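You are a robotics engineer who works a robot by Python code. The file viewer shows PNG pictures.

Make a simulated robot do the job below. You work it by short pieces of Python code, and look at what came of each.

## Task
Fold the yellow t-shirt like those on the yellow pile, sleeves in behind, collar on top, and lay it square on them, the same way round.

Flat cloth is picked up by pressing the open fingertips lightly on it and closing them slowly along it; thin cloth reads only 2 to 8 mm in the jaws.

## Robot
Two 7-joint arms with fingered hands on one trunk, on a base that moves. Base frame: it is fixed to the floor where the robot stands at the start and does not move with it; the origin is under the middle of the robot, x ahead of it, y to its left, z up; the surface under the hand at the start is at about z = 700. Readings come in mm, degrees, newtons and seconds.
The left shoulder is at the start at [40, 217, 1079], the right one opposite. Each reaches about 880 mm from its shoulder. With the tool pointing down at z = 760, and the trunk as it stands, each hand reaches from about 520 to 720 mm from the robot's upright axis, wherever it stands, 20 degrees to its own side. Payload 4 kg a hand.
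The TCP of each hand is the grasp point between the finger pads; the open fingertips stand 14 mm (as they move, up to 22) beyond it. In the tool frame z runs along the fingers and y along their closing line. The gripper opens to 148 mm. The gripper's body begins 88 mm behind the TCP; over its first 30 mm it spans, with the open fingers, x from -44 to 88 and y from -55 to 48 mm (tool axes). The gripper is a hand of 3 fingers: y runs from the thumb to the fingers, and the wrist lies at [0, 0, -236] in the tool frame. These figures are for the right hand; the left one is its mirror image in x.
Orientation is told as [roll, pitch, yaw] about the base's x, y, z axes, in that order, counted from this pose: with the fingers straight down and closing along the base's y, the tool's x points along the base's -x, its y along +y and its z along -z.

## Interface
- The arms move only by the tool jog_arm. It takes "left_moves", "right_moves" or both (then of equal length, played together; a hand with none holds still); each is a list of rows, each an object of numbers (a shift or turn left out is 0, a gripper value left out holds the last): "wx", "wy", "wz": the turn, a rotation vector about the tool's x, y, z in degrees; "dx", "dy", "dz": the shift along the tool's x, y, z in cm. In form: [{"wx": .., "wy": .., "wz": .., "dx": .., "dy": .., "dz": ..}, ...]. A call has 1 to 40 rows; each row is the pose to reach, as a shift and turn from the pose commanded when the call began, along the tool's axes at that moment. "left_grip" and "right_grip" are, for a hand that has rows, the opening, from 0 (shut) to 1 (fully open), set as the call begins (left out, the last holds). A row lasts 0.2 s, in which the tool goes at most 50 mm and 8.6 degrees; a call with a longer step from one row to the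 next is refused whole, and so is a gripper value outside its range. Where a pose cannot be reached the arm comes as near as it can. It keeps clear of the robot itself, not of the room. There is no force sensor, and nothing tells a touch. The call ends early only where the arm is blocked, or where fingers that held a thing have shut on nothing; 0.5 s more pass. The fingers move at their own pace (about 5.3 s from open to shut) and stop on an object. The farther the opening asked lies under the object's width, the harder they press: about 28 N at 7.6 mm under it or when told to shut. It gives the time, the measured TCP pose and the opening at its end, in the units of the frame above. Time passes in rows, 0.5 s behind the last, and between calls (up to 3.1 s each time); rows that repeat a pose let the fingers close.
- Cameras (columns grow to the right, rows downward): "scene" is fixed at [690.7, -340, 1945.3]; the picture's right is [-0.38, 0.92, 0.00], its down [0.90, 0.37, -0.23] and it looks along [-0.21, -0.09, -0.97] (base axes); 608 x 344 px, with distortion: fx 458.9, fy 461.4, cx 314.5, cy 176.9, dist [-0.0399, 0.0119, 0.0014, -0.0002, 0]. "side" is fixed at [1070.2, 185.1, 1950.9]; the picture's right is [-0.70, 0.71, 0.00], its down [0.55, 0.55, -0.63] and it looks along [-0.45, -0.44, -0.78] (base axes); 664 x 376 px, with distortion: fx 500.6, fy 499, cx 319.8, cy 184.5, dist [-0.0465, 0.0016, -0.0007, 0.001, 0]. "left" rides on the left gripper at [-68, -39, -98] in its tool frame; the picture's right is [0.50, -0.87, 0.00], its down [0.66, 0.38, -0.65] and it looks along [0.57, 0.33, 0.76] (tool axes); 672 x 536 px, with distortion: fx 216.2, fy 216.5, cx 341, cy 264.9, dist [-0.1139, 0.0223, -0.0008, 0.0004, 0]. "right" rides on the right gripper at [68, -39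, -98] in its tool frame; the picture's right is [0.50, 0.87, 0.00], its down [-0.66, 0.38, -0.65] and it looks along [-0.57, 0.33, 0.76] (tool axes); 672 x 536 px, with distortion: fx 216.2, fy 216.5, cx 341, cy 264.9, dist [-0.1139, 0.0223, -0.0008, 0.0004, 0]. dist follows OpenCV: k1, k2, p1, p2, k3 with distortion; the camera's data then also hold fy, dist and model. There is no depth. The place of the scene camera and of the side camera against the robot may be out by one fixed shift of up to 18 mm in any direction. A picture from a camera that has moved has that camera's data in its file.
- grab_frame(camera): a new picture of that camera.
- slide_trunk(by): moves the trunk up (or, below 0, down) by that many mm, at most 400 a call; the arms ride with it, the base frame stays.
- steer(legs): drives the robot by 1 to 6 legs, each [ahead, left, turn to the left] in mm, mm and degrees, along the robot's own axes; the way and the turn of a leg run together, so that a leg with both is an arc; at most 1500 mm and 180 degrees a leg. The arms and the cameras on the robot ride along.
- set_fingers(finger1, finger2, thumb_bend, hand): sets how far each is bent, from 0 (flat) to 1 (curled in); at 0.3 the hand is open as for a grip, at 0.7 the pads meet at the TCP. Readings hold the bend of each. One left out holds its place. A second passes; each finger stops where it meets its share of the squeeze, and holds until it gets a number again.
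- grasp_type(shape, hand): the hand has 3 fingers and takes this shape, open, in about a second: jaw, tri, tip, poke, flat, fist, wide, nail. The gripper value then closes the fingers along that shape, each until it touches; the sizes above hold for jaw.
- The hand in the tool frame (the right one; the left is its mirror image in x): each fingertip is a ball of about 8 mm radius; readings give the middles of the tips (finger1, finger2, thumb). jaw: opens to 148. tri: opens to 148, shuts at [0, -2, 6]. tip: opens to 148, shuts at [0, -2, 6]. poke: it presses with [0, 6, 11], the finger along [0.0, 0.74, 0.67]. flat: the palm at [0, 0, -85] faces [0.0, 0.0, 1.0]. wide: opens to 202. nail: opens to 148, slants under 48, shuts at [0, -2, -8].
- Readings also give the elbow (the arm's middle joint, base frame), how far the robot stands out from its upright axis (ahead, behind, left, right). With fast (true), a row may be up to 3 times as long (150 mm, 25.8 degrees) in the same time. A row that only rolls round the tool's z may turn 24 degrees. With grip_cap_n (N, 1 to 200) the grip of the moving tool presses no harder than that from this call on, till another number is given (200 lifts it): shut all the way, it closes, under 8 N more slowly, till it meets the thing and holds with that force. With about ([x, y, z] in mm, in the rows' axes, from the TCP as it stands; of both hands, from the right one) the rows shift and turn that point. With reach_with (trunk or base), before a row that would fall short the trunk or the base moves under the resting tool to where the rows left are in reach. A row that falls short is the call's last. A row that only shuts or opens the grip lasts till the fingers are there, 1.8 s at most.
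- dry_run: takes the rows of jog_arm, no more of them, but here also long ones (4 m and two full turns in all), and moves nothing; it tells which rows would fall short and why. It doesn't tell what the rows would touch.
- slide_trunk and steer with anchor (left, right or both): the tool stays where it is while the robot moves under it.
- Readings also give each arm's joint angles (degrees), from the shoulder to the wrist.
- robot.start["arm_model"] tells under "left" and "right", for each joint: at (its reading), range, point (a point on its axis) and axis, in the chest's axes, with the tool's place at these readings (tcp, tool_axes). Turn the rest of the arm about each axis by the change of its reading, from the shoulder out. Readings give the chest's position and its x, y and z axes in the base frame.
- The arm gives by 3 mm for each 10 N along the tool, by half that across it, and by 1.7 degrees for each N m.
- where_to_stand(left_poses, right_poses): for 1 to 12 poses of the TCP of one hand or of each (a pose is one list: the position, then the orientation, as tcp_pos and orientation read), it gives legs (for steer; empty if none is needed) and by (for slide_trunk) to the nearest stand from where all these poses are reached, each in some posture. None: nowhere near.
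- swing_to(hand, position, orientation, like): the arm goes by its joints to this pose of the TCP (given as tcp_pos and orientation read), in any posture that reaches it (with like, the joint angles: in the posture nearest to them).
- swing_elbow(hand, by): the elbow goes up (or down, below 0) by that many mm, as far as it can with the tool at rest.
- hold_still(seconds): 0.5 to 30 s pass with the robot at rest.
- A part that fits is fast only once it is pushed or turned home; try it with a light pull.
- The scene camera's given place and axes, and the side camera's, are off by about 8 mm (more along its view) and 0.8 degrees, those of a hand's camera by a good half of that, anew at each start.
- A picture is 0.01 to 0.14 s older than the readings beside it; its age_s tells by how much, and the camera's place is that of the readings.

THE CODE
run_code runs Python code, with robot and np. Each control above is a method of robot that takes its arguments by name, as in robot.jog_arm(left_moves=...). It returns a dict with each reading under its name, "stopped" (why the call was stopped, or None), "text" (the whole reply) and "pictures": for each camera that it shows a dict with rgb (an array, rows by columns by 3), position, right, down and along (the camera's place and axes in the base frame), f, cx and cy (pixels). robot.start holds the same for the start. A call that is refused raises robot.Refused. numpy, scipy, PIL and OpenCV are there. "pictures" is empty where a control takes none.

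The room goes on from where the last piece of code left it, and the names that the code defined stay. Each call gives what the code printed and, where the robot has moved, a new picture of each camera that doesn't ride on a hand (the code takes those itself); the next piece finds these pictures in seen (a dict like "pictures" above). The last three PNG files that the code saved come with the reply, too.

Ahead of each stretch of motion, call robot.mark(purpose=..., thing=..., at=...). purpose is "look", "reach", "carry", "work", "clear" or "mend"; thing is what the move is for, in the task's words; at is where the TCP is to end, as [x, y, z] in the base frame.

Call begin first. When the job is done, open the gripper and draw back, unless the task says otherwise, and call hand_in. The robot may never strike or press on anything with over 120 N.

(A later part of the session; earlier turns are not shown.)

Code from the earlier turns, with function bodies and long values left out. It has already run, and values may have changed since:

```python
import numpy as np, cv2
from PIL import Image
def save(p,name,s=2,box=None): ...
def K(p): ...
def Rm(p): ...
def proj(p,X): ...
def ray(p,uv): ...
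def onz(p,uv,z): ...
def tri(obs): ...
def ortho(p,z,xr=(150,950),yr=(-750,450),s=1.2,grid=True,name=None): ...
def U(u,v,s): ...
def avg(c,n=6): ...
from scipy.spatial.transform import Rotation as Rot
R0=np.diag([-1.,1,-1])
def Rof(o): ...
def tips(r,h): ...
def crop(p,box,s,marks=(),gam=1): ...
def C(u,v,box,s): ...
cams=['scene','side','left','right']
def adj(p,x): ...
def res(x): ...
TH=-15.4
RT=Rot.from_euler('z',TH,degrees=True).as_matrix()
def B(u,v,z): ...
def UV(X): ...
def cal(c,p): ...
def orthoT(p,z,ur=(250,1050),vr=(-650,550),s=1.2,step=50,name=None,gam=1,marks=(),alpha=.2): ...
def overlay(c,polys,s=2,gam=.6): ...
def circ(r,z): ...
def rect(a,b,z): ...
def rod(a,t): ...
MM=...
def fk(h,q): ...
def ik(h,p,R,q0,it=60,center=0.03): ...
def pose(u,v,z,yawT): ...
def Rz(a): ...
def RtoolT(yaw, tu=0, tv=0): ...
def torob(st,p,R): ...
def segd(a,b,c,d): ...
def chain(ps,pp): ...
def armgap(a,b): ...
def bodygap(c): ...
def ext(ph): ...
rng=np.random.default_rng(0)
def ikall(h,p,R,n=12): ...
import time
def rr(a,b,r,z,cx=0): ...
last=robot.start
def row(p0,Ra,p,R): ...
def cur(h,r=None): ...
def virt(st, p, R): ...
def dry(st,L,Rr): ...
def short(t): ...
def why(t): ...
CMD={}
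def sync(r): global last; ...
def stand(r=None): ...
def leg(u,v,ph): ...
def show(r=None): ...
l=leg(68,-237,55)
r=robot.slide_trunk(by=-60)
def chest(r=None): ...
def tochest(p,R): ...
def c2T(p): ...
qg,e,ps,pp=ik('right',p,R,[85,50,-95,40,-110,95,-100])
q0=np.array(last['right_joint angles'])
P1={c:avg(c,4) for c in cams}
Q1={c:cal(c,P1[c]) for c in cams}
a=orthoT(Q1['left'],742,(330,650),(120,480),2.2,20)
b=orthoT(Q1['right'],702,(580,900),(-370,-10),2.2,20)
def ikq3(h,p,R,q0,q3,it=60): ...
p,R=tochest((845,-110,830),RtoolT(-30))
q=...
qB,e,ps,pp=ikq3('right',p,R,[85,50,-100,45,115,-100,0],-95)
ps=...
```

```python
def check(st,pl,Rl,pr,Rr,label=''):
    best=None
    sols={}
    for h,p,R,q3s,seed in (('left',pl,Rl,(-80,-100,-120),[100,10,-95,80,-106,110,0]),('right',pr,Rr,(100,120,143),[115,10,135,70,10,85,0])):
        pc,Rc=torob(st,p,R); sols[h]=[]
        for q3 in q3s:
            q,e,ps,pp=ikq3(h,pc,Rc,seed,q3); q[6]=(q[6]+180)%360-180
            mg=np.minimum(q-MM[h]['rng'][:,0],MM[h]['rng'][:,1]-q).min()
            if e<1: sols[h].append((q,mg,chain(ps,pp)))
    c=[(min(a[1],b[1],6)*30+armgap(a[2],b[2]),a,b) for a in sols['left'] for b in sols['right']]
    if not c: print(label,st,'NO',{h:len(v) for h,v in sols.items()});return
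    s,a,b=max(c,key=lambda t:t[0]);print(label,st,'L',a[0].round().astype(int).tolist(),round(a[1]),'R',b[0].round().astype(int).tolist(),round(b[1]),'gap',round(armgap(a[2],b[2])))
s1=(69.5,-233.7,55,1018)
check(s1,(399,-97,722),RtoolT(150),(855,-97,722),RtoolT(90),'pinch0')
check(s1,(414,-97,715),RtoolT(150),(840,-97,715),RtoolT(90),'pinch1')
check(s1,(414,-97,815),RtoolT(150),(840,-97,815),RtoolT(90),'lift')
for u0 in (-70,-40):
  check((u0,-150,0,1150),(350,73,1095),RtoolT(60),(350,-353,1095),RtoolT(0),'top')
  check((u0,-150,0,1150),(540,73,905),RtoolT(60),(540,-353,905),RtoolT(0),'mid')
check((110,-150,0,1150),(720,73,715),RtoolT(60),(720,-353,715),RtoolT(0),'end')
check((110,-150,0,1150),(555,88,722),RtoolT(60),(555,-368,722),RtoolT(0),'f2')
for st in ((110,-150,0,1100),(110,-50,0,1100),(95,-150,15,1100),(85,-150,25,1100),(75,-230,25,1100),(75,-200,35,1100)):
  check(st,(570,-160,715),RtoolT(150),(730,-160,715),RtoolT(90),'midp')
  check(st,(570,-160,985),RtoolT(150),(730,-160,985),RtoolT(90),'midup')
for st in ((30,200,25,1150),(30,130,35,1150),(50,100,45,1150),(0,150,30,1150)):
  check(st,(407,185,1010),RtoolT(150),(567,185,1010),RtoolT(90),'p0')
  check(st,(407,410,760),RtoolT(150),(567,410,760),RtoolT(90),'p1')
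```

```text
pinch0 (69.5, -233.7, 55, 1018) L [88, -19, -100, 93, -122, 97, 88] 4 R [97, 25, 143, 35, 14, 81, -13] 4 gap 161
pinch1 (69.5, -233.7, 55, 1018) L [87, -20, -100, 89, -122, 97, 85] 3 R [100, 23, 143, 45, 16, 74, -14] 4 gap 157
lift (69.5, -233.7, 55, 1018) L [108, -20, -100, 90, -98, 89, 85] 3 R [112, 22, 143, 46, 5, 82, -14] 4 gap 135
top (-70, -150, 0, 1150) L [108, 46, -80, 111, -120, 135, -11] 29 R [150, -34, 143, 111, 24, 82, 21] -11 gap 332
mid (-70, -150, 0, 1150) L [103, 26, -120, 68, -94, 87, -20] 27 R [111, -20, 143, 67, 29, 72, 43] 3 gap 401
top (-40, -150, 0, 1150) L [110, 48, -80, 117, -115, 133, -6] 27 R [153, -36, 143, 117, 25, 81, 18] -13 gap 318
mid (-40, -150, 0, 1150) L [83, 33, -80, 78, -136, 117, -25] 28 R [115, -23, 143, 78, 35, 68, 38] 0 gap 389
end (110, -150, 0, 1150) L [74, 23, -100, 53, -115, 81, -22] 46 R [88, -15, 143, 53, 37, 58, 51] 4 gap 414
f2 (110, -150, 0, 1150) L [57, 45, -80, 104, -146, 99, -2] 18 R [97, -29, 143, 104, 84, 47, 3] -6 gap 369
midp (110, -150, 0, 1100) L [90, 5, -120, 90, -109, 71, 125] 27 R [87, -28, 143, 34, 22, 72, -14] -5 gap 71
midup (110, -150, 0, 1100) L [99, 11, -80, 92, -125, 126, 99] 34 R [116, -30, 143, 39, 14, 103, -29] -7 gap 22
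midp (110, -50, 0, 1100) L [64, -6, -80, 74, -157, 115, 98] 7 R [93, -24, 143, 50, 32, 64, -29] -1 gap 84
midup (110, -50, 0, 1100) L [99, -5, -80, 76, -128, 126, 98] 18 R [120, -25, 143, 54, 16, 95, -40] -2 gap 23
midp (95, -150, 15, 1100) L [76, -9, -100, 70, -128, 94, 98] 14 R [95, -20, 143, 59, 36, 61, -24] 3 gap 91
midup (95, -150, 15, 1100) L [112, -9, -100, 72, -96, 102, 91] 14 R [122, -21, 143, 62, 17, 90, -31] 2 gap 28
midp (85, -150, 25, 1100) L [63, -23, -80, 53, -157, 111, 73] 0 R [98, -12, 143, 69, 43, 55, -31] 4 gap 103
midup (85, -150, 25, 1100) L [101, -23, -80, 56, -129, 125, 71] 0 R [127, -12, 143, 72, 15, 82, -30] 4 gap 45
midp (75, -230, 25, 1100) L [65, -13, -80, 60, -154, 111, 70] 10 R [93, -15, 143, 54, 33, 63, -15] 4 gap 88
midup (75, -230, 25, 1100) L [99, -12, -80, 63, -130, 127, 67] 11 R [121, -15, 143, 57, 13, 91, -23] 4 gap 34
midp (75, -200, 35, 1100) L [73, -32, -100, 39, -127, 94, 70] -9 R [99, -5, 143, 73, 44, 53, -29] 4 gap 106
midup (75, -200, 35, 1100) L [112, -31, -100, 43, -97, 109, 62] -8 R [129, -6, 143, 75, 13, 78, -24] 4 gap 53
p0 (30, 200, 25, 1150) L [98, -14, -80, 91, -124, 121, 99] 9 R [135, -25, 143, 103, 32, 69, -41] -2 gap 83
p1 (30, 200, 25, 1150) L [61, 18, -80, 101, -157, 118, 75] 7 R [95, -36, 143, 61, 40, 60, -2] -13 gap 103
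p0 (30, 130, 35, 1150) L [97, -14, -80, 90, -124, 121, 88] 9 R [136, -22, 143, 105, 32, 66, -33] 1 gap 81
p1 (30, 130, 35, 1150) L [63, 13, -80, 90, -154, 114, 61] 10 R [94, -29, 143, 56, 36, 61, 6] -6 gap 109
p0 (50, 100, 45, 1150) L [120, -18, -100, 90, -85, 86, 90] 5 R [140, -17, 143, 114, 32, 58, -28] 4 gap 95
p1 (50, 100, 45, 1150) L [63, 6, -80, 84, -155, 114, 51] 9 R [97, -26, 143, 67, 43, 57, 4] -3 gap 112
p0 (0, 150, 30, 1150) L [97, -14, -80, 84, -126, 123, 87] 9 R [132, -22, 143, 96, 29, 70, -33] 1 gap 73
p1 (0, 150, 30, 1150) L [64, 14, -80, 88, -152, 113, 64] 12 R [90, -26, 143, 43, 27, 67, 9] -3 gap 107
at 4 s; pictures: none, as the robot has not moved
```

```python
from scipy.optimize import minimize
c_,A_=chest()
def armT(h,q):
    pp,RR,ps,_=fk(h,q); return (c_+pp@A_.T)@RT,(c_+ps@A_.T)@RT,RT.T@A_@RR
pl_,psl_,_=armT('left',last['left_joint angles'])
LP=np.vstack([np.linspace(psl_[3],psl_[5],5),np.linspace(psl_[5],pl_,5)])
def evalpath(qs,n=11):
    L=0;pen=0;dev=[]
    for a,b in zip(qs[:-1],qs[1:]):
        S=[armT('right',a+(b-a)*s) for s in np.linspace(0,1,n)]
        X=np.array([s[0] for s in S]); L+=np.linalg.norm(np.diff(X,axis=0),axis=1).sum()+1.0*np.abs(b-a).max()
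        d=X[-1]-X[0];tt=np.clip((X-X[0])@d/(d@d),0,1);dv=np.linalg.norm(X-X[0]-np.outer(tt,d),axis=1).max();dev.append(dv)
        pen+=max(0,dv-165)+max(0,min(X[0,2],X[-1,2])-25-X[:,2].min())
        W=np.array([s[1][5] for s in S]);E=np.array([s[1][3] for s in S]);Z=np.vstack([X,W,E])
        pen+=max(0,Z[:,0].max()-900)+max(0,-470-Z[:,1].min())+max(0,850-Z[:,2].min())+max(0,900-E[:,2].min())
        pen+=max(0,260-np.linalg.norm(Z[:,None]-LP[None],axis=2).min())+max(0,480-X[:,0].min())
    return L,pen,dev
q0=np.array(last['right_joint angles'])
p,R=tochest((830,-115,880),RtoolT(90))
qB,e,ps,pp=ikq3('right',p,R,[95,50,-100,45,125,-105,-90],-100);print(qB.round(),e)
lo,hi=MM['right']['rng'][:,0]+6,MM['right']['rng'][:,1]-6
def f(qm):
    L,pen,dev=evalpath([q0,qm,qB],9);return L+20*pen+20*np.sum(np.maximum(0,lo-qm)+np.maximum(0,qm-hi))
best=[]
t0=time.time()
for i in range(14):
    s=np.array([rng.uniform(70,130),rng.uniform(0,60),rng.uniform(-100,120),rng.uniform(20,120),rng.uniform(-30,140),rng.uniform(-60,60),rng.uniform(-100,0)])
    o_=minimize(f,s,method='Powell',options=dict(maxfev=500,xtol=.5,ftol=1e-3));best.append((o_.fun,o_.x))
    if time.time()-t0>60:break
best.sort(key=lambda t:t[0])
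for v,qm in best[:5]: print(round(v),qm.round(),evalpath([q0,qm,qB]))
```

```text
[ 105.   55. -100.   51.  136. -121.  -89.] 0.011759633509668972
3625 [ 125.    9.   51.    8.   22.   44. -160.] (np.float64(1871.6565090097351), np.float64(87.88595814612304), [np.float64(165.00559847574183), np.float64(157.6170120701274)])
3705 [ 121.   10.   20.   14.   90.   39. -153.] (np.float64(1953.0424848717653), np.float64(92.60408747614252), [np.float64(164.97106846101767), np.float64(169.7237278057613)])
3786 [124.  53. -16.   6. 158. -76. -50.] (np.float64(1984.507670460193), np.float64(94.65895725686917), [np.float64(171.4383798177315), np.float64(165.34021776875647)])
3801 [ 140.    6.  104.    8.  -24.   51. -160.] (np.float64(2051.757372660032), np.float64(88.8332786346921), [np.float64(151.02711498113325), np.float64(165.50139593467745)])
4114 [147.   8.  56.   8.  88.  49. -93.] (np.float64(2279.972024026538), np.float64(90.95798603776436), [np.float64(162.7560433768027), np.float64(168.07762636738315)])
at 4 s; pictures: none, as the robot has not moved
```

```python
def fkb(h,Qs):
    m=MM[h];n=len(Qs);R=np.tile(np.eye(3),(n,1,1));t=np.zeros((n,3));ps=[]
    for i in range(7):
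        ps.append(R@m['pt'][i]+t)
        a=m['ax'][i];Kx=np.array([[0,-a[2],a[1]],[a[2],0,-a[0]],[-a[1],a[0],0]]);th=np.radians(Qs[:,i]-m['at'][i])[:,None,None]
        Ri=np.eye(3)+np.sin(th)*Kx+(1-np.cos(th))*(Kx@Kx); t=t+np.einsum('nij,nj->ni',R,m['pt'][i]-Ri@m['pt'][i]); R=R@Ri
    f_=lambda X:(c_+X@A_.T)@RT
    return f_(R@m['tcp']+t),f_(ps[5]),f_(ps[3])
def evb(QM,qe,n=13,UM=930):
    N=len(QM);s=np.linspace(0,1,n)[None,:,None];L=np.zeros(N);pen=np.zeros(N)
    for a,b in ((np.tile(q0,(N,1)),QM),(QM,np.tile(qe,(N,1)))):
        X,W,E=[z.reshape(N,n,3) for z in fkb('right',(a[:,None]+(b-a)[:,None]*s).reshape(-1,7))]
        L+=np.linalg.norm(np.diff(X,axis=1),axis=2).sum(1)+np.abs(b-a).max(1)
        d=X[:,-1]-X[:,0];tt=np.clip(np.einsum('nij,nj->ni',X-X[:,:1],d)/(d*d).sum(1)[:,None],0,1)
        dv=np.linalg.norm(X-X[:,:1]-tt[...,None]*d[:,None],axis=2).max(1);Z=np.concatenate([X,W,E],1);z0=lambda v:np.maximum(0,v)
        pen+=z0(dv-175)+z0(np.minimum(X[:,0,2],X[:,-1,2])-30-X[...,2].min(1))+z0(Z[...,0].max(1)-UM)+z0(-470-Z[...,1].min(1))+z0(830-Z[...,2].min(1))+z0(900-E[...,2].min(1))
        pen+=z0(240-np.linalg.norm(Z[:,:,None]-LP[None,None],axis=3).min((1,2)))+z0(450-X[...,0].min(1))
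    return L,pen
from scipy.optimize import differential_evolution
for seed in (0,1,2):
    o_=differential_evolution(lambda X:(lambda a:a[0]+20*a[1])(evb(X.T,qB)),list(zip(lo,hi)),vectorized=True,updating='deferred',popsize=30,maxiter=250,seed=seed,polish=False,tol=1e-4)
    print(o_.fun,o_.x.round(),evb(o_.x[None],qB))
    if seed==0 or o_.fun<fb: fb,qm=o_.fun,o_.x
for a,b in ((q0,qm),(qm,qB)):
    for X,W,E in zip(*fkb('right',np.linspace(a,b,7))): print(X.round(),W.round(),E.round())
```

```text
3063.9304390341654 [ 95.  10.  18.  15.  14.  74. -64.] (array([1706.32324563]), array([67.88035967]))
3063.6463144166555 [ 95.  10.  17.  15.  15.  74. -19.] (array([1706.03912101]), array([67.88035967]))
3063.8428187201803 [  95.   10.   17.   15.   15.   74. -134.] (array([1706.23562531]), array([67.88035967]))
[ 657. -241.  970.] [ 657. -241. 1206.] [ 468.  -46. 1140.]
[ 711. -280. 1039.] [ 685. -196. 1257.] [ 481.  -52. 1131.]
[ 760. -292. 1126.] [ 702. -134. 1291.] [ 493.  -58. 1122.]
[ 801. -266. 1217.] [ 712.  -63. 1298.] [ 504.  -64. 1112.]
[ 835. -198. 1289.] [ 720.    7. 1275.] [ 515.  -69. 1101.]
[ 865.  -99. 1319.] [ 727.   66. 1220.] [ 524.  -76. 1090.]
[ 894.   10. 1290.] [ 736.  100. 1140.] [ 533.  -82. 1078.]
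[ 894.   10. 1290.] [ 736.  100. 1140.] [ 533.  -82. 1078.]
[ 925.   44. 1361.] [ 765.   45. 1189.] [ 556. -112. 1089.]
[ 930.  104. 1371.] [ 777.    4. 1223.] [ 577. -145. 1096.]
[ 920.  156. 1297.] [ 783.  -26. 1235.] [ 595. -180. 1097.]
[ 901.  150. 1152.] [ 793.  -48. 1221.] [ 611. -218. 1095.]
[871.  53. 992.] [ 809.  -75. 1180.] [ 623. -261. 1087.]
[ 830. -115.  880.] [ 830. -115. 1116.] [ 631. -307. 1076.]
at 4 s; pictures: none, as the robot has not moved
```

```python
def eul(Rb): return Rot.from_matrix(Rb@R0.T).as_euler('xyz',degrees=True).tolist()
qm=np.array([95,10,18,18,14,74,-70.])
print(evb(qm[None],qB))
pp,RR,_,_=fk('right',qm)
robot.mark(purpose='reach',thing='yellow t-shirt, left shoulder and hem',at=B(855,-97,730).round().tolist())
r=robot.swing_to(hand='right',position=(c_+A_@pp).tolist(),orientation=eul(A_@RR),like=qm.tolist());sync(r);show()
if np.abs(np.array(r['right_joint angles'])-qm).max()<20:
    r=robot.swing_to(hand='right',position=B(830,-115,880).tolist(),orientation=eul(RT@RtoolT(90)),like=qB.tolist());sync(r);show()
```

```text
(array([1724.60449493]), array([86.67379827]))
t 7.2 stopped None stand (np.float64(69.5), np.float64(-233.7), 55.0, 1018.4)
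  left uv [374.9  97.3 934. ] err [0. 0. 0.] ori [0.1, 0.1, 39.6] open 147.8 q [111, 4, -90, 87, -106, 113, -44] elbow [ 113.  199. 1151.]
     tips [[-71.6, 40.6, 6.9], [71.0, 41.3, 6.6], [-0.1, -81.9, 5.3]] z [927.  927.6 928.6] bend [0.3, 0.3, 0.3]
  right uv [ 889.5   -2.2 1307.3] err [0. 0. 0.] ori [141.2, 34.3, -103.9] open 147.8 q [101, 4, 75, 21, -48, 71, -57] elbow [ 517.  -68. 1093.]
     tips [[70.9, 41.1, 6.2], [-72.0, 41.4, 6.0], [0.0, -82.3, 6.1]] z [1372.5 1292.  1268.6] bend [0.3, 0.3, 0.3]
at 7 s; pictures: scene, side
```

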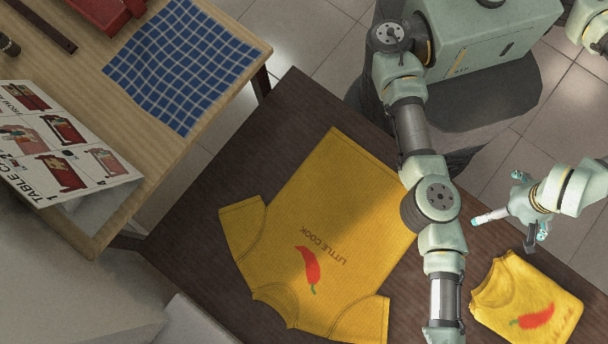

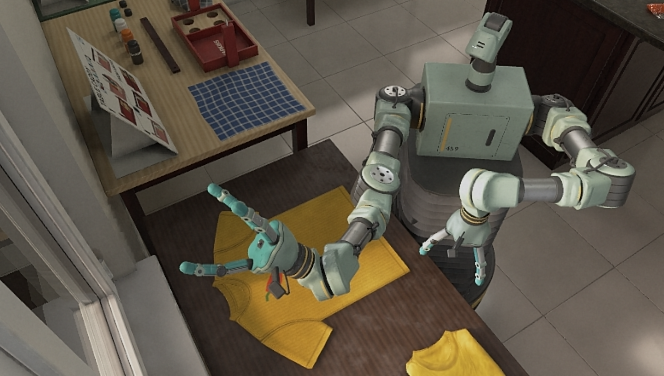

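```python
qn=np.array(last['right_joint angles'])
for X,W,E in zip(*fkb('right',np.linspace(qn,qB,11))): print(X.round(),W.round(),E.round())
X=fkb('right',np.linspace(qn,qB,31))[0];d=X[-1]-X[0];tt=np.clip((X-X[0])@d/(d@d),0,1);print(np.linalg.norm(X-X[0]-np.outer(tt,d),axis=1).max())
```

```text
[ 884.   -8. 1313.] [ 734.   92. 1161.] [ 516.  -68. 1094.]
[ 920.  -30. 1360.] [ 764.   39. 1197.] [ 535.  -91. 1104.]
[ 940.  -37. 1403.] [ 779.   -7. 1234.] [ 551. -114. 1112.]
[ 946.  -22. 1435.] [ 782.  -43. 1267.] [ 565. -135. 1118.]
[ 940.   14. 1443.] [ 778.  -66. 1291.] [ 576. -157. 1121.]
[ 929.   62. 1413.] [ 773.  -76. 1303.] [ 588. -178. 1120.]
[ 917.  103. 1339.] [ 771.  -78. 1299.] [ 598. -200. 1117.]
[ 905.  115. 1227.] [ 776.  -75. 1278.] [ 608. -223. 1110.]
[ 889.   82. 1096.] [ 789.  -76. 1239.] [ 617. -248. 1101.]
[865.   0. 973.] [ 808.  -87. 1184.] [ 625. -276. 1090.]
[ 830. -115.  880.] [ 830. -115. 1116.] [ 631. -307. 1076.]
147.52096521223376
at 7 s; pictures: none, as the robot has not moved
```

```python
r=robot.swing_to(hand='right',position=B(830,-115,880).tolist(),orientation=eul(RT@RtoolT(90)),like=qB.tolist());sync(r);show()
def pz(u,v,z,yaw,tu=0,tv=0): return (np.array([u,v,z],float),RtoolT(yaw,tu,tv))
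def rowsT(h,ps): return [row(*CMD[h],RT@p,RT@R) for p,R in ps]
def dryT(L=None,R=None):
    kw={}
    if L: kw['left_moves']=rowsT('left',L)
    if R: kw['right_moves']=rowsT('right',R)
    return why(robot.dry_run(**kw)['text'])
print(dryT([pz(399,-97,790,150),pz(399,-97,720,150),pz(414,-122,712,150)],[pz(855,-97,790,90),pz(855,-97,720,90),pz(840,-122,712,90)]))
```

```text
t 14.0 stopped None stand (np.float64(69.5), np.float64(-233.7), 55.0, 1017.9)
  left uv [374.9  97.4 933.9] err [0. 0. 0.] ori [0.1, 0.1, 39.6] open 147.8 q [111, 5, -90, 87, -106, 113, -44] elbow [ 112.  200. 1150.]
     tips [[-71.6, 40.6, 6.9], [71.0, 41.3, 6.6], [-0.1, -81.9, 5.3]] z [926.9 927.5 928.5] bend [0.3, 0.3, 0.3]
  right uv [ 829.9 -114.5  880.5] err [0. 0. 0.] ori [0.0, -0.2, 74.4] open 147.8 q [105, 56, -97, 54, 136, -123, -86] elbow [ 632. -314. 1073.]
     tips [[70.9, 41.1, 6.2], [-72.0, 41.4, 6.0], [0.0, -82.3, 6.1]] z [874.1 874.8 874.4] bend [0.3, 0.3, 0.3]
every row is in reach
at 14 s; pictures: scene, side
```

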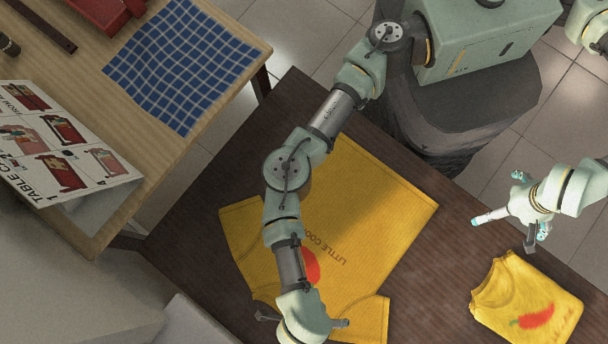

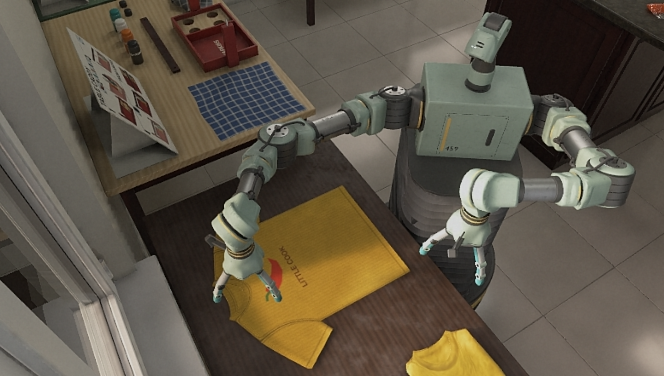

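```python
from scipy.interpolate import PchipInterpolator, CubicSpline
from scipy.spatial.transform import Slerp
def cmdT(h): return UV(CMD[h][0]),RT.T@CMD[h][1]
def ease(n): t=np.arange(1,n+1)/n; return t*t*(3-2*t)
def path(h,ways,n,knots=None,start=None):
    W=[start or cmdT(h)]+list(ways); X=np.array([w[0] for w in W])
    if knots is None:
        k=np.r_[0,np.cumsum(np.linalg.norm(np.diff(X,axis=0),axis=1)+1e-3)];k/=k[-1]
    else: k=np.array(knots,float)
    f=PchipInterpolator(k,X);sl=Slerp(k,Rot.from_matrix([w[1] for w in W]));s=np.clip(ease(n),0,1)
    return [(f(a),sl(a).as_matrix()) for a in s]
def go(L=None,R=None,gl=None,gr=None,quiet=False,**kw):
    global last
    for h,ps,g in (('left',L,gl),('right',R,gr)):
        if ps:
            kw[h+'_moves']=rowsT(h,ps)
            if g is not None: kw[h+'_grip']=g
    r=robot.jog_arm(**kw); last=r
    for h,ps in (('left',L),('right',R)):
        if ps: CMD[h]=(RT@ps[-1][0],RT@ps[-1][1])
    if r['stopped'] or 'short' in r['text']: print('!!!',r['stopped'],[l for l in r['text'].split('\n') if 'short' in l])
    if not quiet: show(r)
    return r
def snap(n=3,cs=('left','right')):
    global PP,QQ
    PP={c:avg(c,n) for c in cs};QQ={c:cal(c,PP[c]) for c in cs};return QQ
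def hands(name='a.png',s=1.2):
    Image.fromarray(np.hstack([cv2.resize(PP[c]['rgb'],None,fx=s,fy=s,interpolation=cv2.INTER_CUBIC) for c in ('left','right')])).save(name)
VF=-95
# whole fold checked first
print(dryT([pz(399,VF,790,30),pz(399,VF,720,30),pz(414,VF-25,712,30),pz(414,-180,800,30,0,-16),pz(414,-245,890,30,0,-32),pz(414,-55,715,30)],
           [pz(855,VF,790,90),pz(855,VF,720,90),pz(840,VF-25,712,90),pz(840,-180,800,90,0,-16),pz(840,-245,890,90,0,-32),pz(840,-55,715,90)]))
L=path('left',[pz(397,-60,800,32),pz(399,VF,738,30)],16,[0,.7,1]);R=path('right',[pz(851,-98,785,90),pz(855,VF,738,90)],16,[0,.7,1])
print(dryT(L,R))
```

```text
every row is in reach
every row is in reach
at 14 s; pictures: scene, side
```

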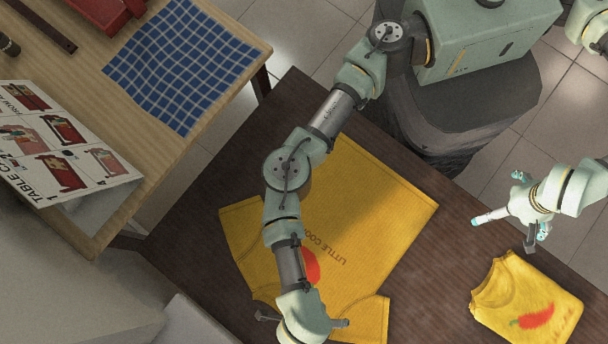

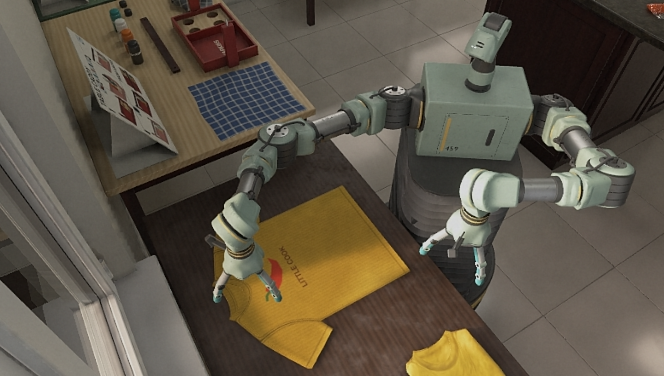

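```python
robot.mark(purpose='reach',thing='yellow t-shirt, left shoulder and hem',at=B(855,VF,722).round().tolist())
r=go(L,R,gl=64/148,gr=64/148)
snap();hands()
a=orthoT(QQ['left'],702,(330,530),(-200,10),3.5,20);b=orthoT(QQ['right'],702,(740,940),(-200,10),3.5,20)
Image.fromarray(np.hstack([a,b])).save('b.png')
```

```text
t 18.4 stopped None stand (np.float64(69.5), np.float64(-233.7), 55.0, 1025.7)
  left uv [397.5 -95.1 739.8] err [-1.5 -0.1  1.8] ori [0.0, 0.1, 14.9] open 62.6 q [90, -17, -99, 96, -120, 97, -31] elbow [ 222.  119. 1023.]
     tips [[-33.7, 19.5, 6.9], [34.4, 19.5, 5.7], [-0.2, -39.8, 6.1]] z [732.8 734.2 733.7] bend [0.53, 0.53, 0.53]
  right uv [855.2 -95.7 737.2] err [ 0.2 -0.7 -0.8] ori [0.1, 0.4, 74.8] open 64.5 q [85, 50, -91, 38, 123, -102, -105] elbow [ 630. -265. 1003.]
     tips [[35.2, 20.7, 5.5], [-34.9, 20.3, 5.0], [-0.4, -39.6, 5.6]] z [732.  732.  731.5] bend [0.53, 0.53, 0.52]
at 18 s; pictures: scene, side, a.png, b.png
```

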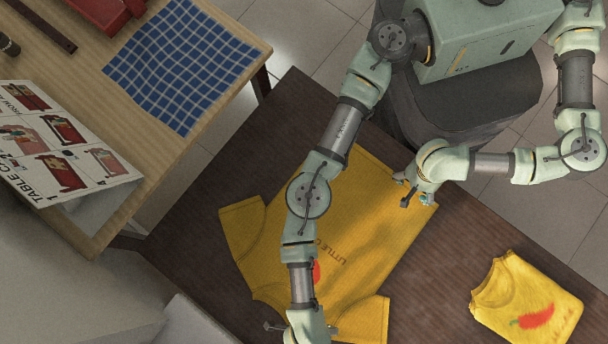

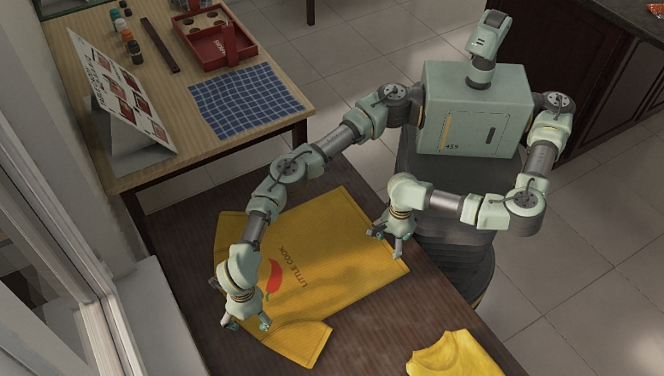

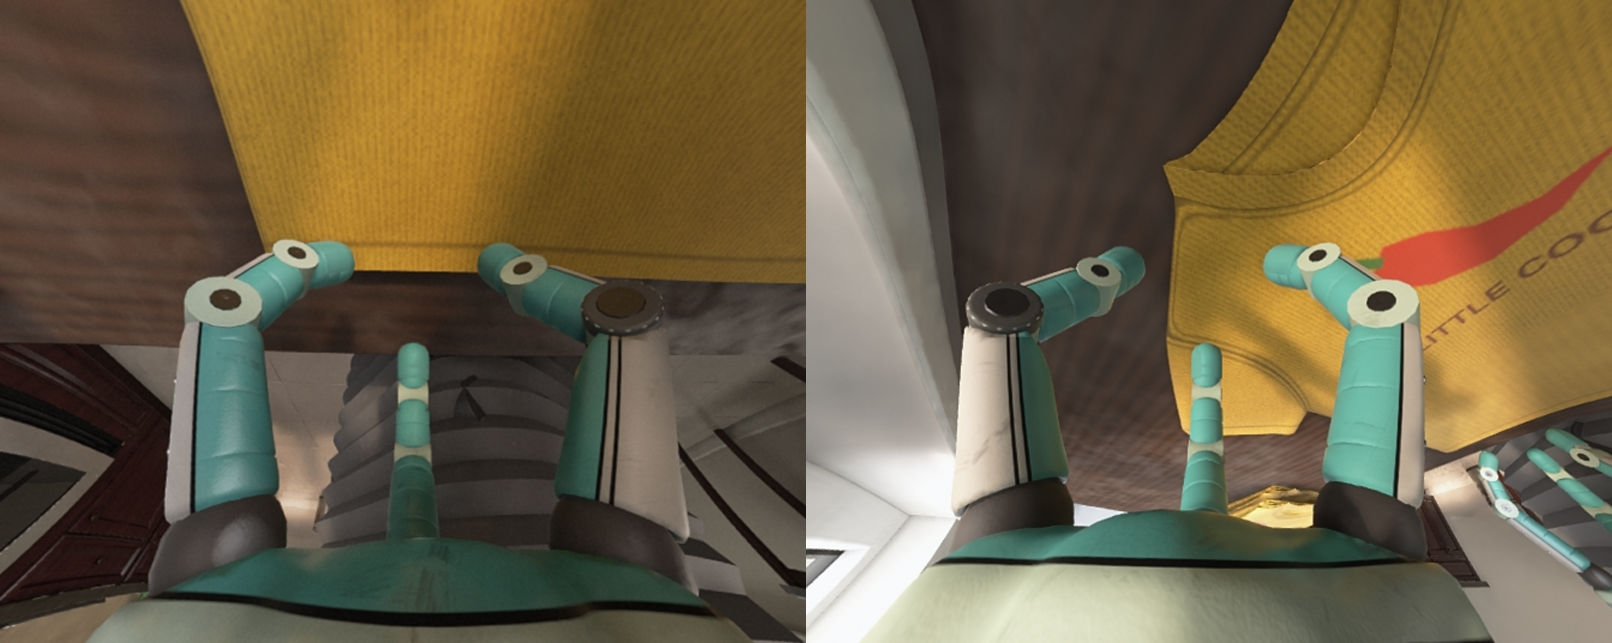

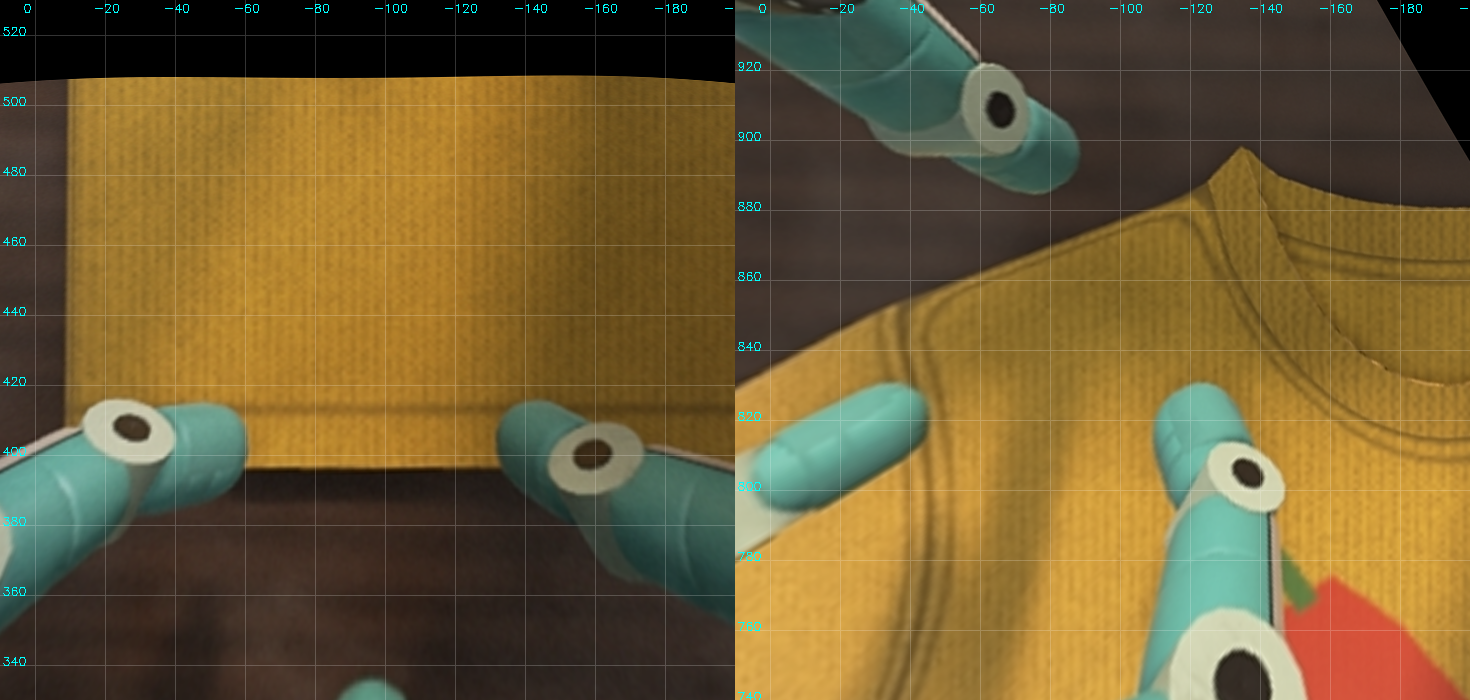

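```python
L=path('left',[pz(401,VF,712.5,30)],6);R=path('right',[pz(855,VF,715,90)],6)
r=go(L,R)
snap();hands()
```

```text
t 19.7 stopped None stand (np.float64(69.6), np.float64(-233.7), 55.0, 1025.8)
  left uv [399.3 -95.3 716.3] err [-1.7 -0.3  3.8] ori [0.0, -0.1, 14.9] open 62.8 q [88, -18, -102, 94, -122, 95, -31] elbow [ 224.  117. 1007.]
     tips [[-33.7, 19.5, 6.9], [34.4, 19.5, 5.7], [-0.2, -39.8, 6.1]] z [709.5 710.5 710.2] bend [0.53, 0.53, 0.53]
  right uv [855.4 -95.6 717.2] err [ 0.4 -0.6  2.2] ori [0.1, 0.3, 74.8] open 64.7 q [82, 48, -90, 36, 122, -100, -107] elbow [ 627. -260.  992.]
     tips [[35.2, 20.7, 5.5], [-34.9, 20.3, 5.0], [-0.4, -39.6, 5.6]] z [711.9 712.1 711.5] bend [0.53, 0.53, 0.52]
at 20 s; pictures: scene, side, a.png
```

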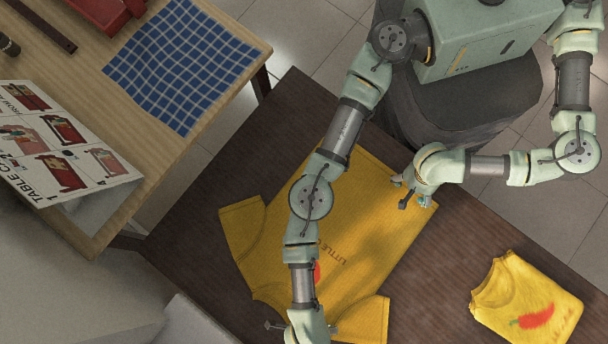

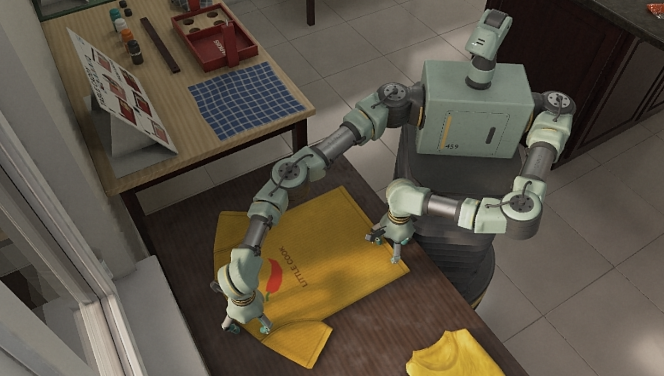

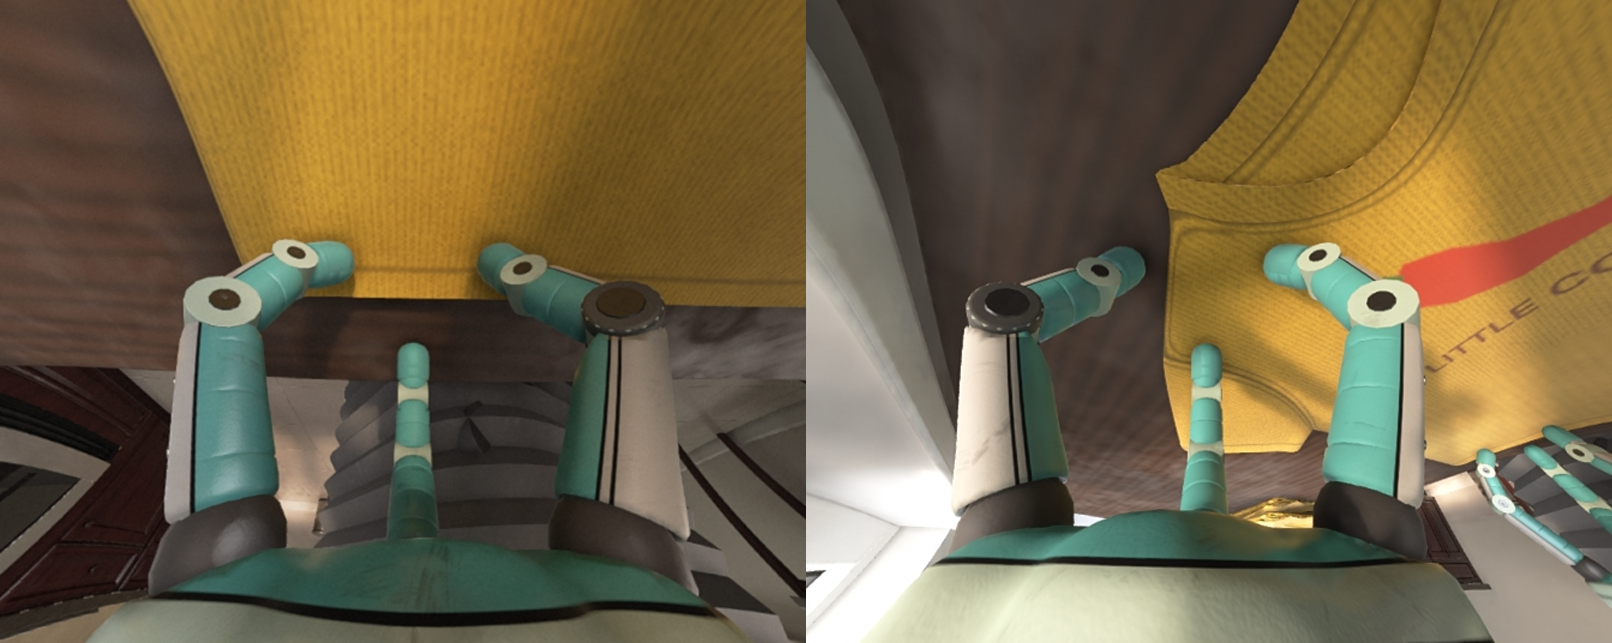

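```python
r=robot.grab_frame(camera='left');print(r.keys());print(r['text'][:600])
for c in ('left','right'): print(UV(PP[c]['position']).round(1))
Image.fromarray(np.vstack([crop(PP['left'],(220,170,460,330),5),crop(PP['right'],(220,170,460,330),5)])).save('a.png')
```

```text
dict_keys(['stopped', 'text', 'taken', 'pictures'])
taken
[477.8 -94.9 814.8]
[ 894.8 -163.4  815.4]
at 20 s; pictures: a.png
```

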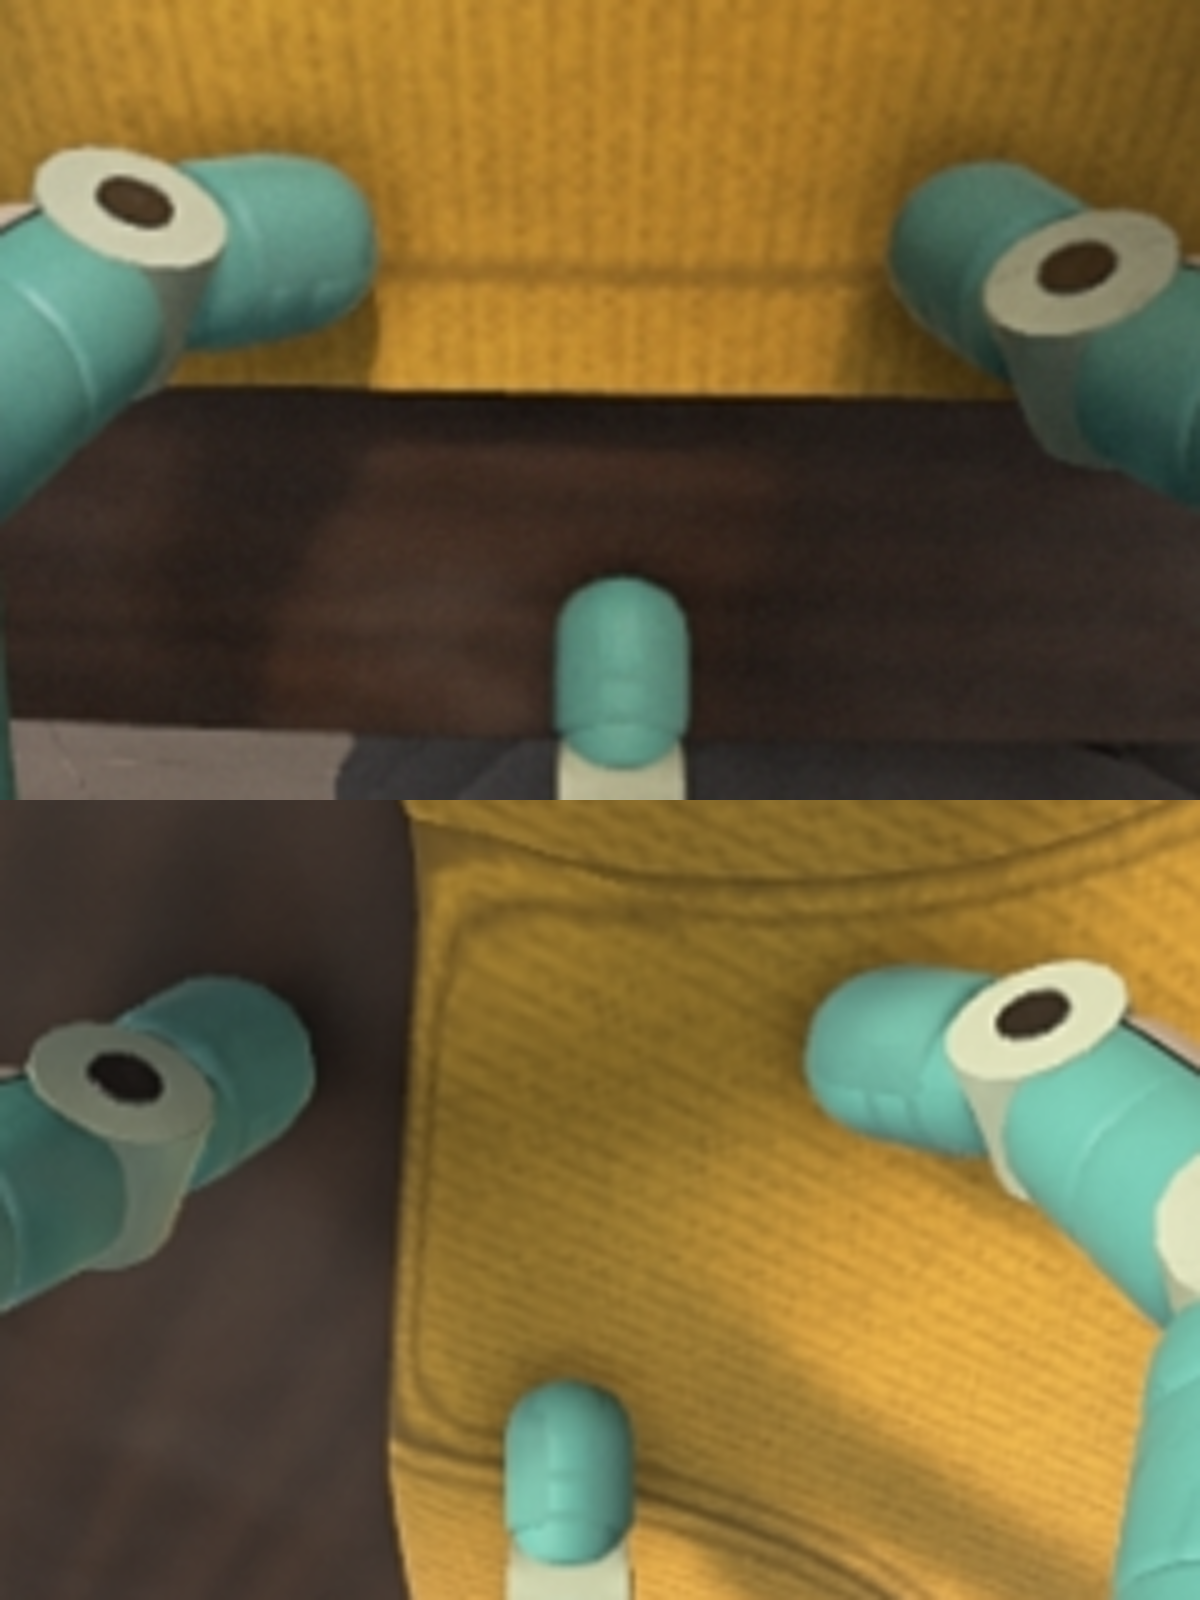

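```python
def pinch_rows(h,d,n=11,hold=2,dz=0):
    p,R=cmdT(h); d=np.r_[d,dz]
    return [(p+d*min(1,(i+1)/n),R) for i in range(n+hold)]
robot.mark(purpose='work',thing='yellow t-shirt, pinch the left fold line',at=B(840,VF-25,715).round().tolist())
r=go(pinch_rows('left',(14,-24)),pinch_rows('right',(-14,-24)),gl=0,gr=0)
snap();hands()
Image.fromarray(np.vstack([crop(PP['left'],(220,150,460,310),5),crop(PP['right'],(220,150,460,310),5)])).save('b.png')
```

```text
t 22.9 stopped None stand (np.float64(69.5), np.float64(-233.7), 55.0, 1025.7)
  left uv [ 413.7 -120.   716.6] err [-1.3 -1.   4.1] ori [-0.2, -0.2, 14.4] open 0.0 q [88, -22, -101, 90, -121, 95, -31] elbow [ 238.   93. 1006.]
     tips [[-11.3, 5.8, 5.6], [5.0, 4.4, 7.0], [0.2, -9.3, 6.1]] z [711.  709.6 710.5] bend [0.68, 0.7, 0.7]
  right uv [ 841.1 -119.   718. ] err [ 0.1 -0.   3. ] ori [0.0, 0.2, 74.9] open 0.0 q [82, 56, -90, 50, 121, -99, -101] elbow [ 634. -308.  995.]
     tips [[9.7, 6.6, 6.8], [-12.2, 7.6, 6.1], [0.5, -6.0, 7.0]] z [711.2 711.9 711. ] bend [0.67, 0.67, 0.7]
at 23 s; pictures: scene, side, a.png, b.png
```

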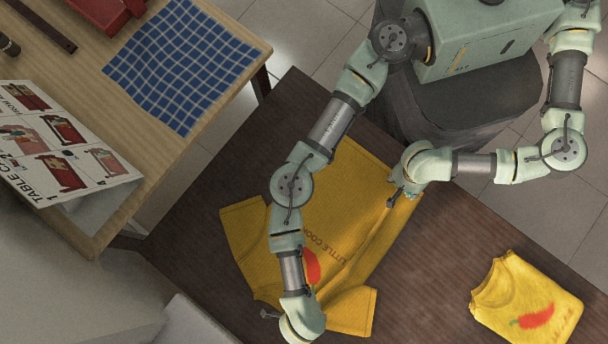

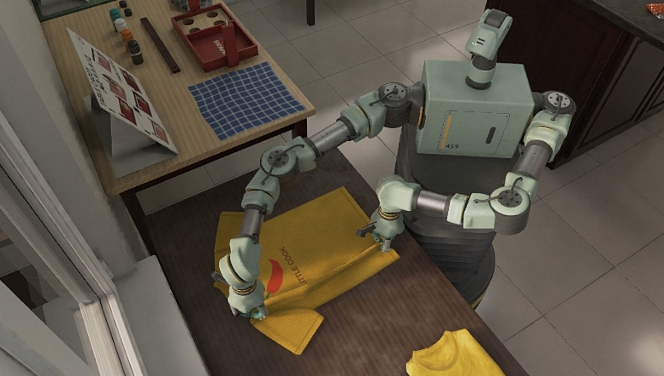

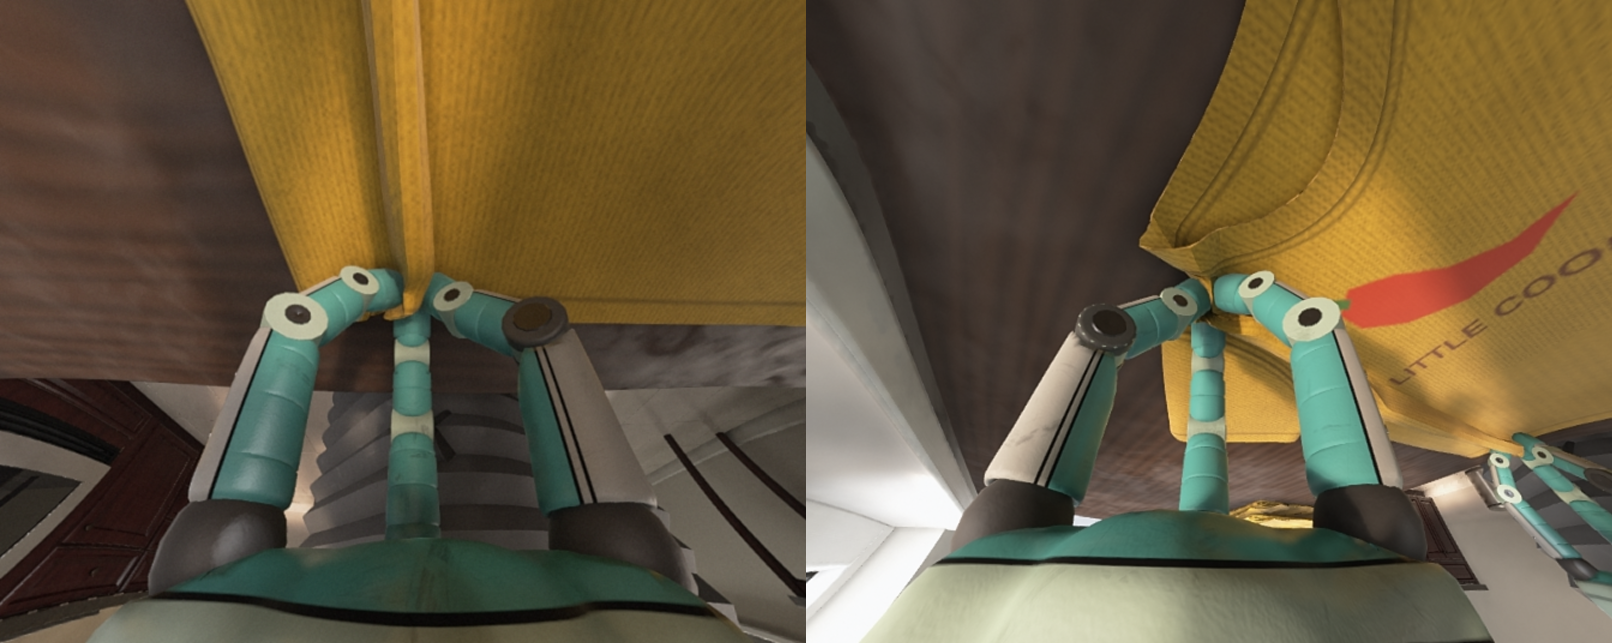

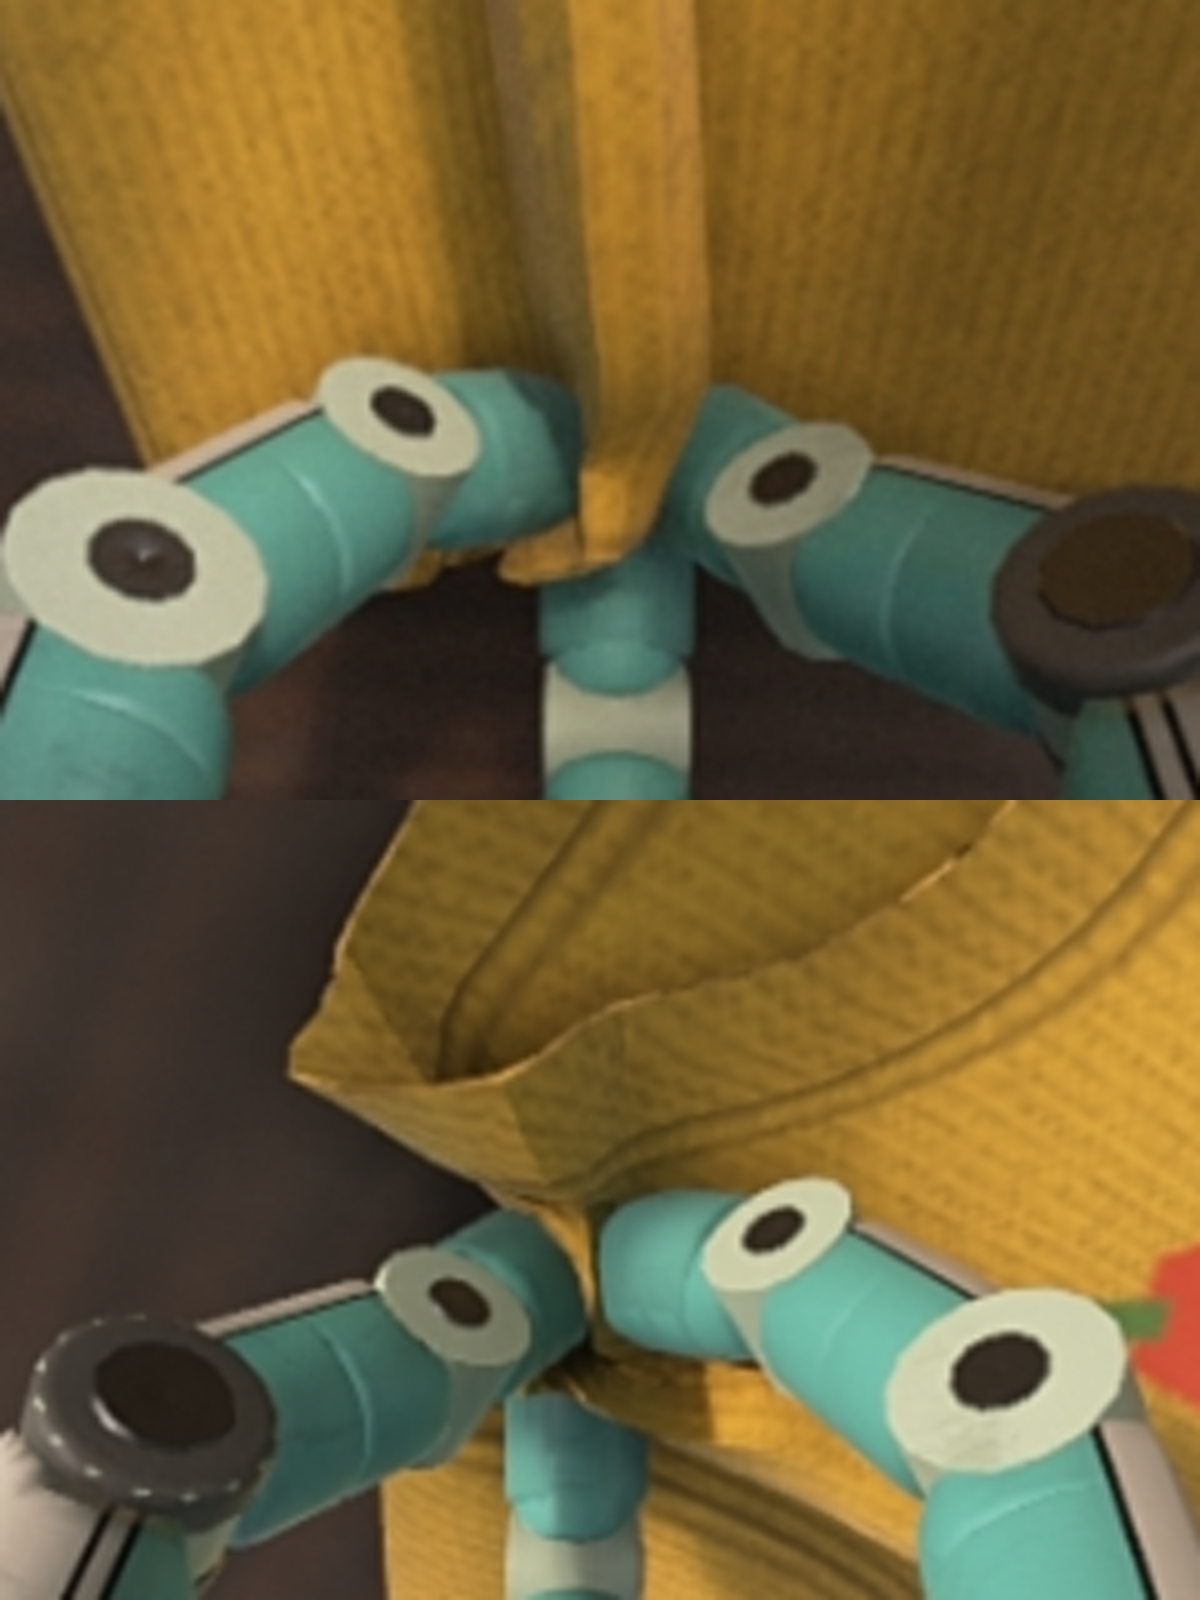

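```python
robot.mark(purpose='work',thing='yellow t-shirt, fold the left sleeve in behind',at=B(841,-245,890).round().tolist())
L=path('left',[pz(415,-128,738,30,0,-3),pz(415,-165,788,30,0,-13)],8);R=path('right',[pz(841,-128,740,90,0,-3),pz(841,-165,790,90,0,-13)],8)
print(dryT(L,R))
r=go(L,R)
snap(cs=cams);hands()
save(PP['side'],'b.png',4,(170,150,450,376))
```

```text
every row is in reach
t 25.3 stopped None stand (np.float64(69.5), np.float64(-233.7), 55.0, 1025.7)
  left uv [ 413.  -165.3  790.2] err [-2.  -0.3  2.2] ori [-11.6, 6.4, 13.8] open 0.0 q [89, -20, -90, 92, -113, 95, -32] elbow [ 232.  104. 1019.]
     tips [[-10.1, 6.1, 6.5], [5.0, 4.4, 7.0], [0.2, -9.3, 6.1]] z [781.5 783.1 786.1] bend [0.68, 0.7, 0.7]
  right uv [ 841.4 -165.2  790.1] err [ 0.4 -0.2  0.1] ori [0.0, 13.3, 74.9] open 0.0 q [92, 56, -95, 52, 126, -121, -89] elbow [ 635. -307. 1032.]
     tips [[8.9, 7.7, 6.3], [-10.7, 8.0, 5.7], [-0.7, -3.9, 6.0]] z [786.  782.1 784.1] bend [0.68, 0.67, 0.7]
at 26 s; pictures: scene, side, a.png, b.png
```

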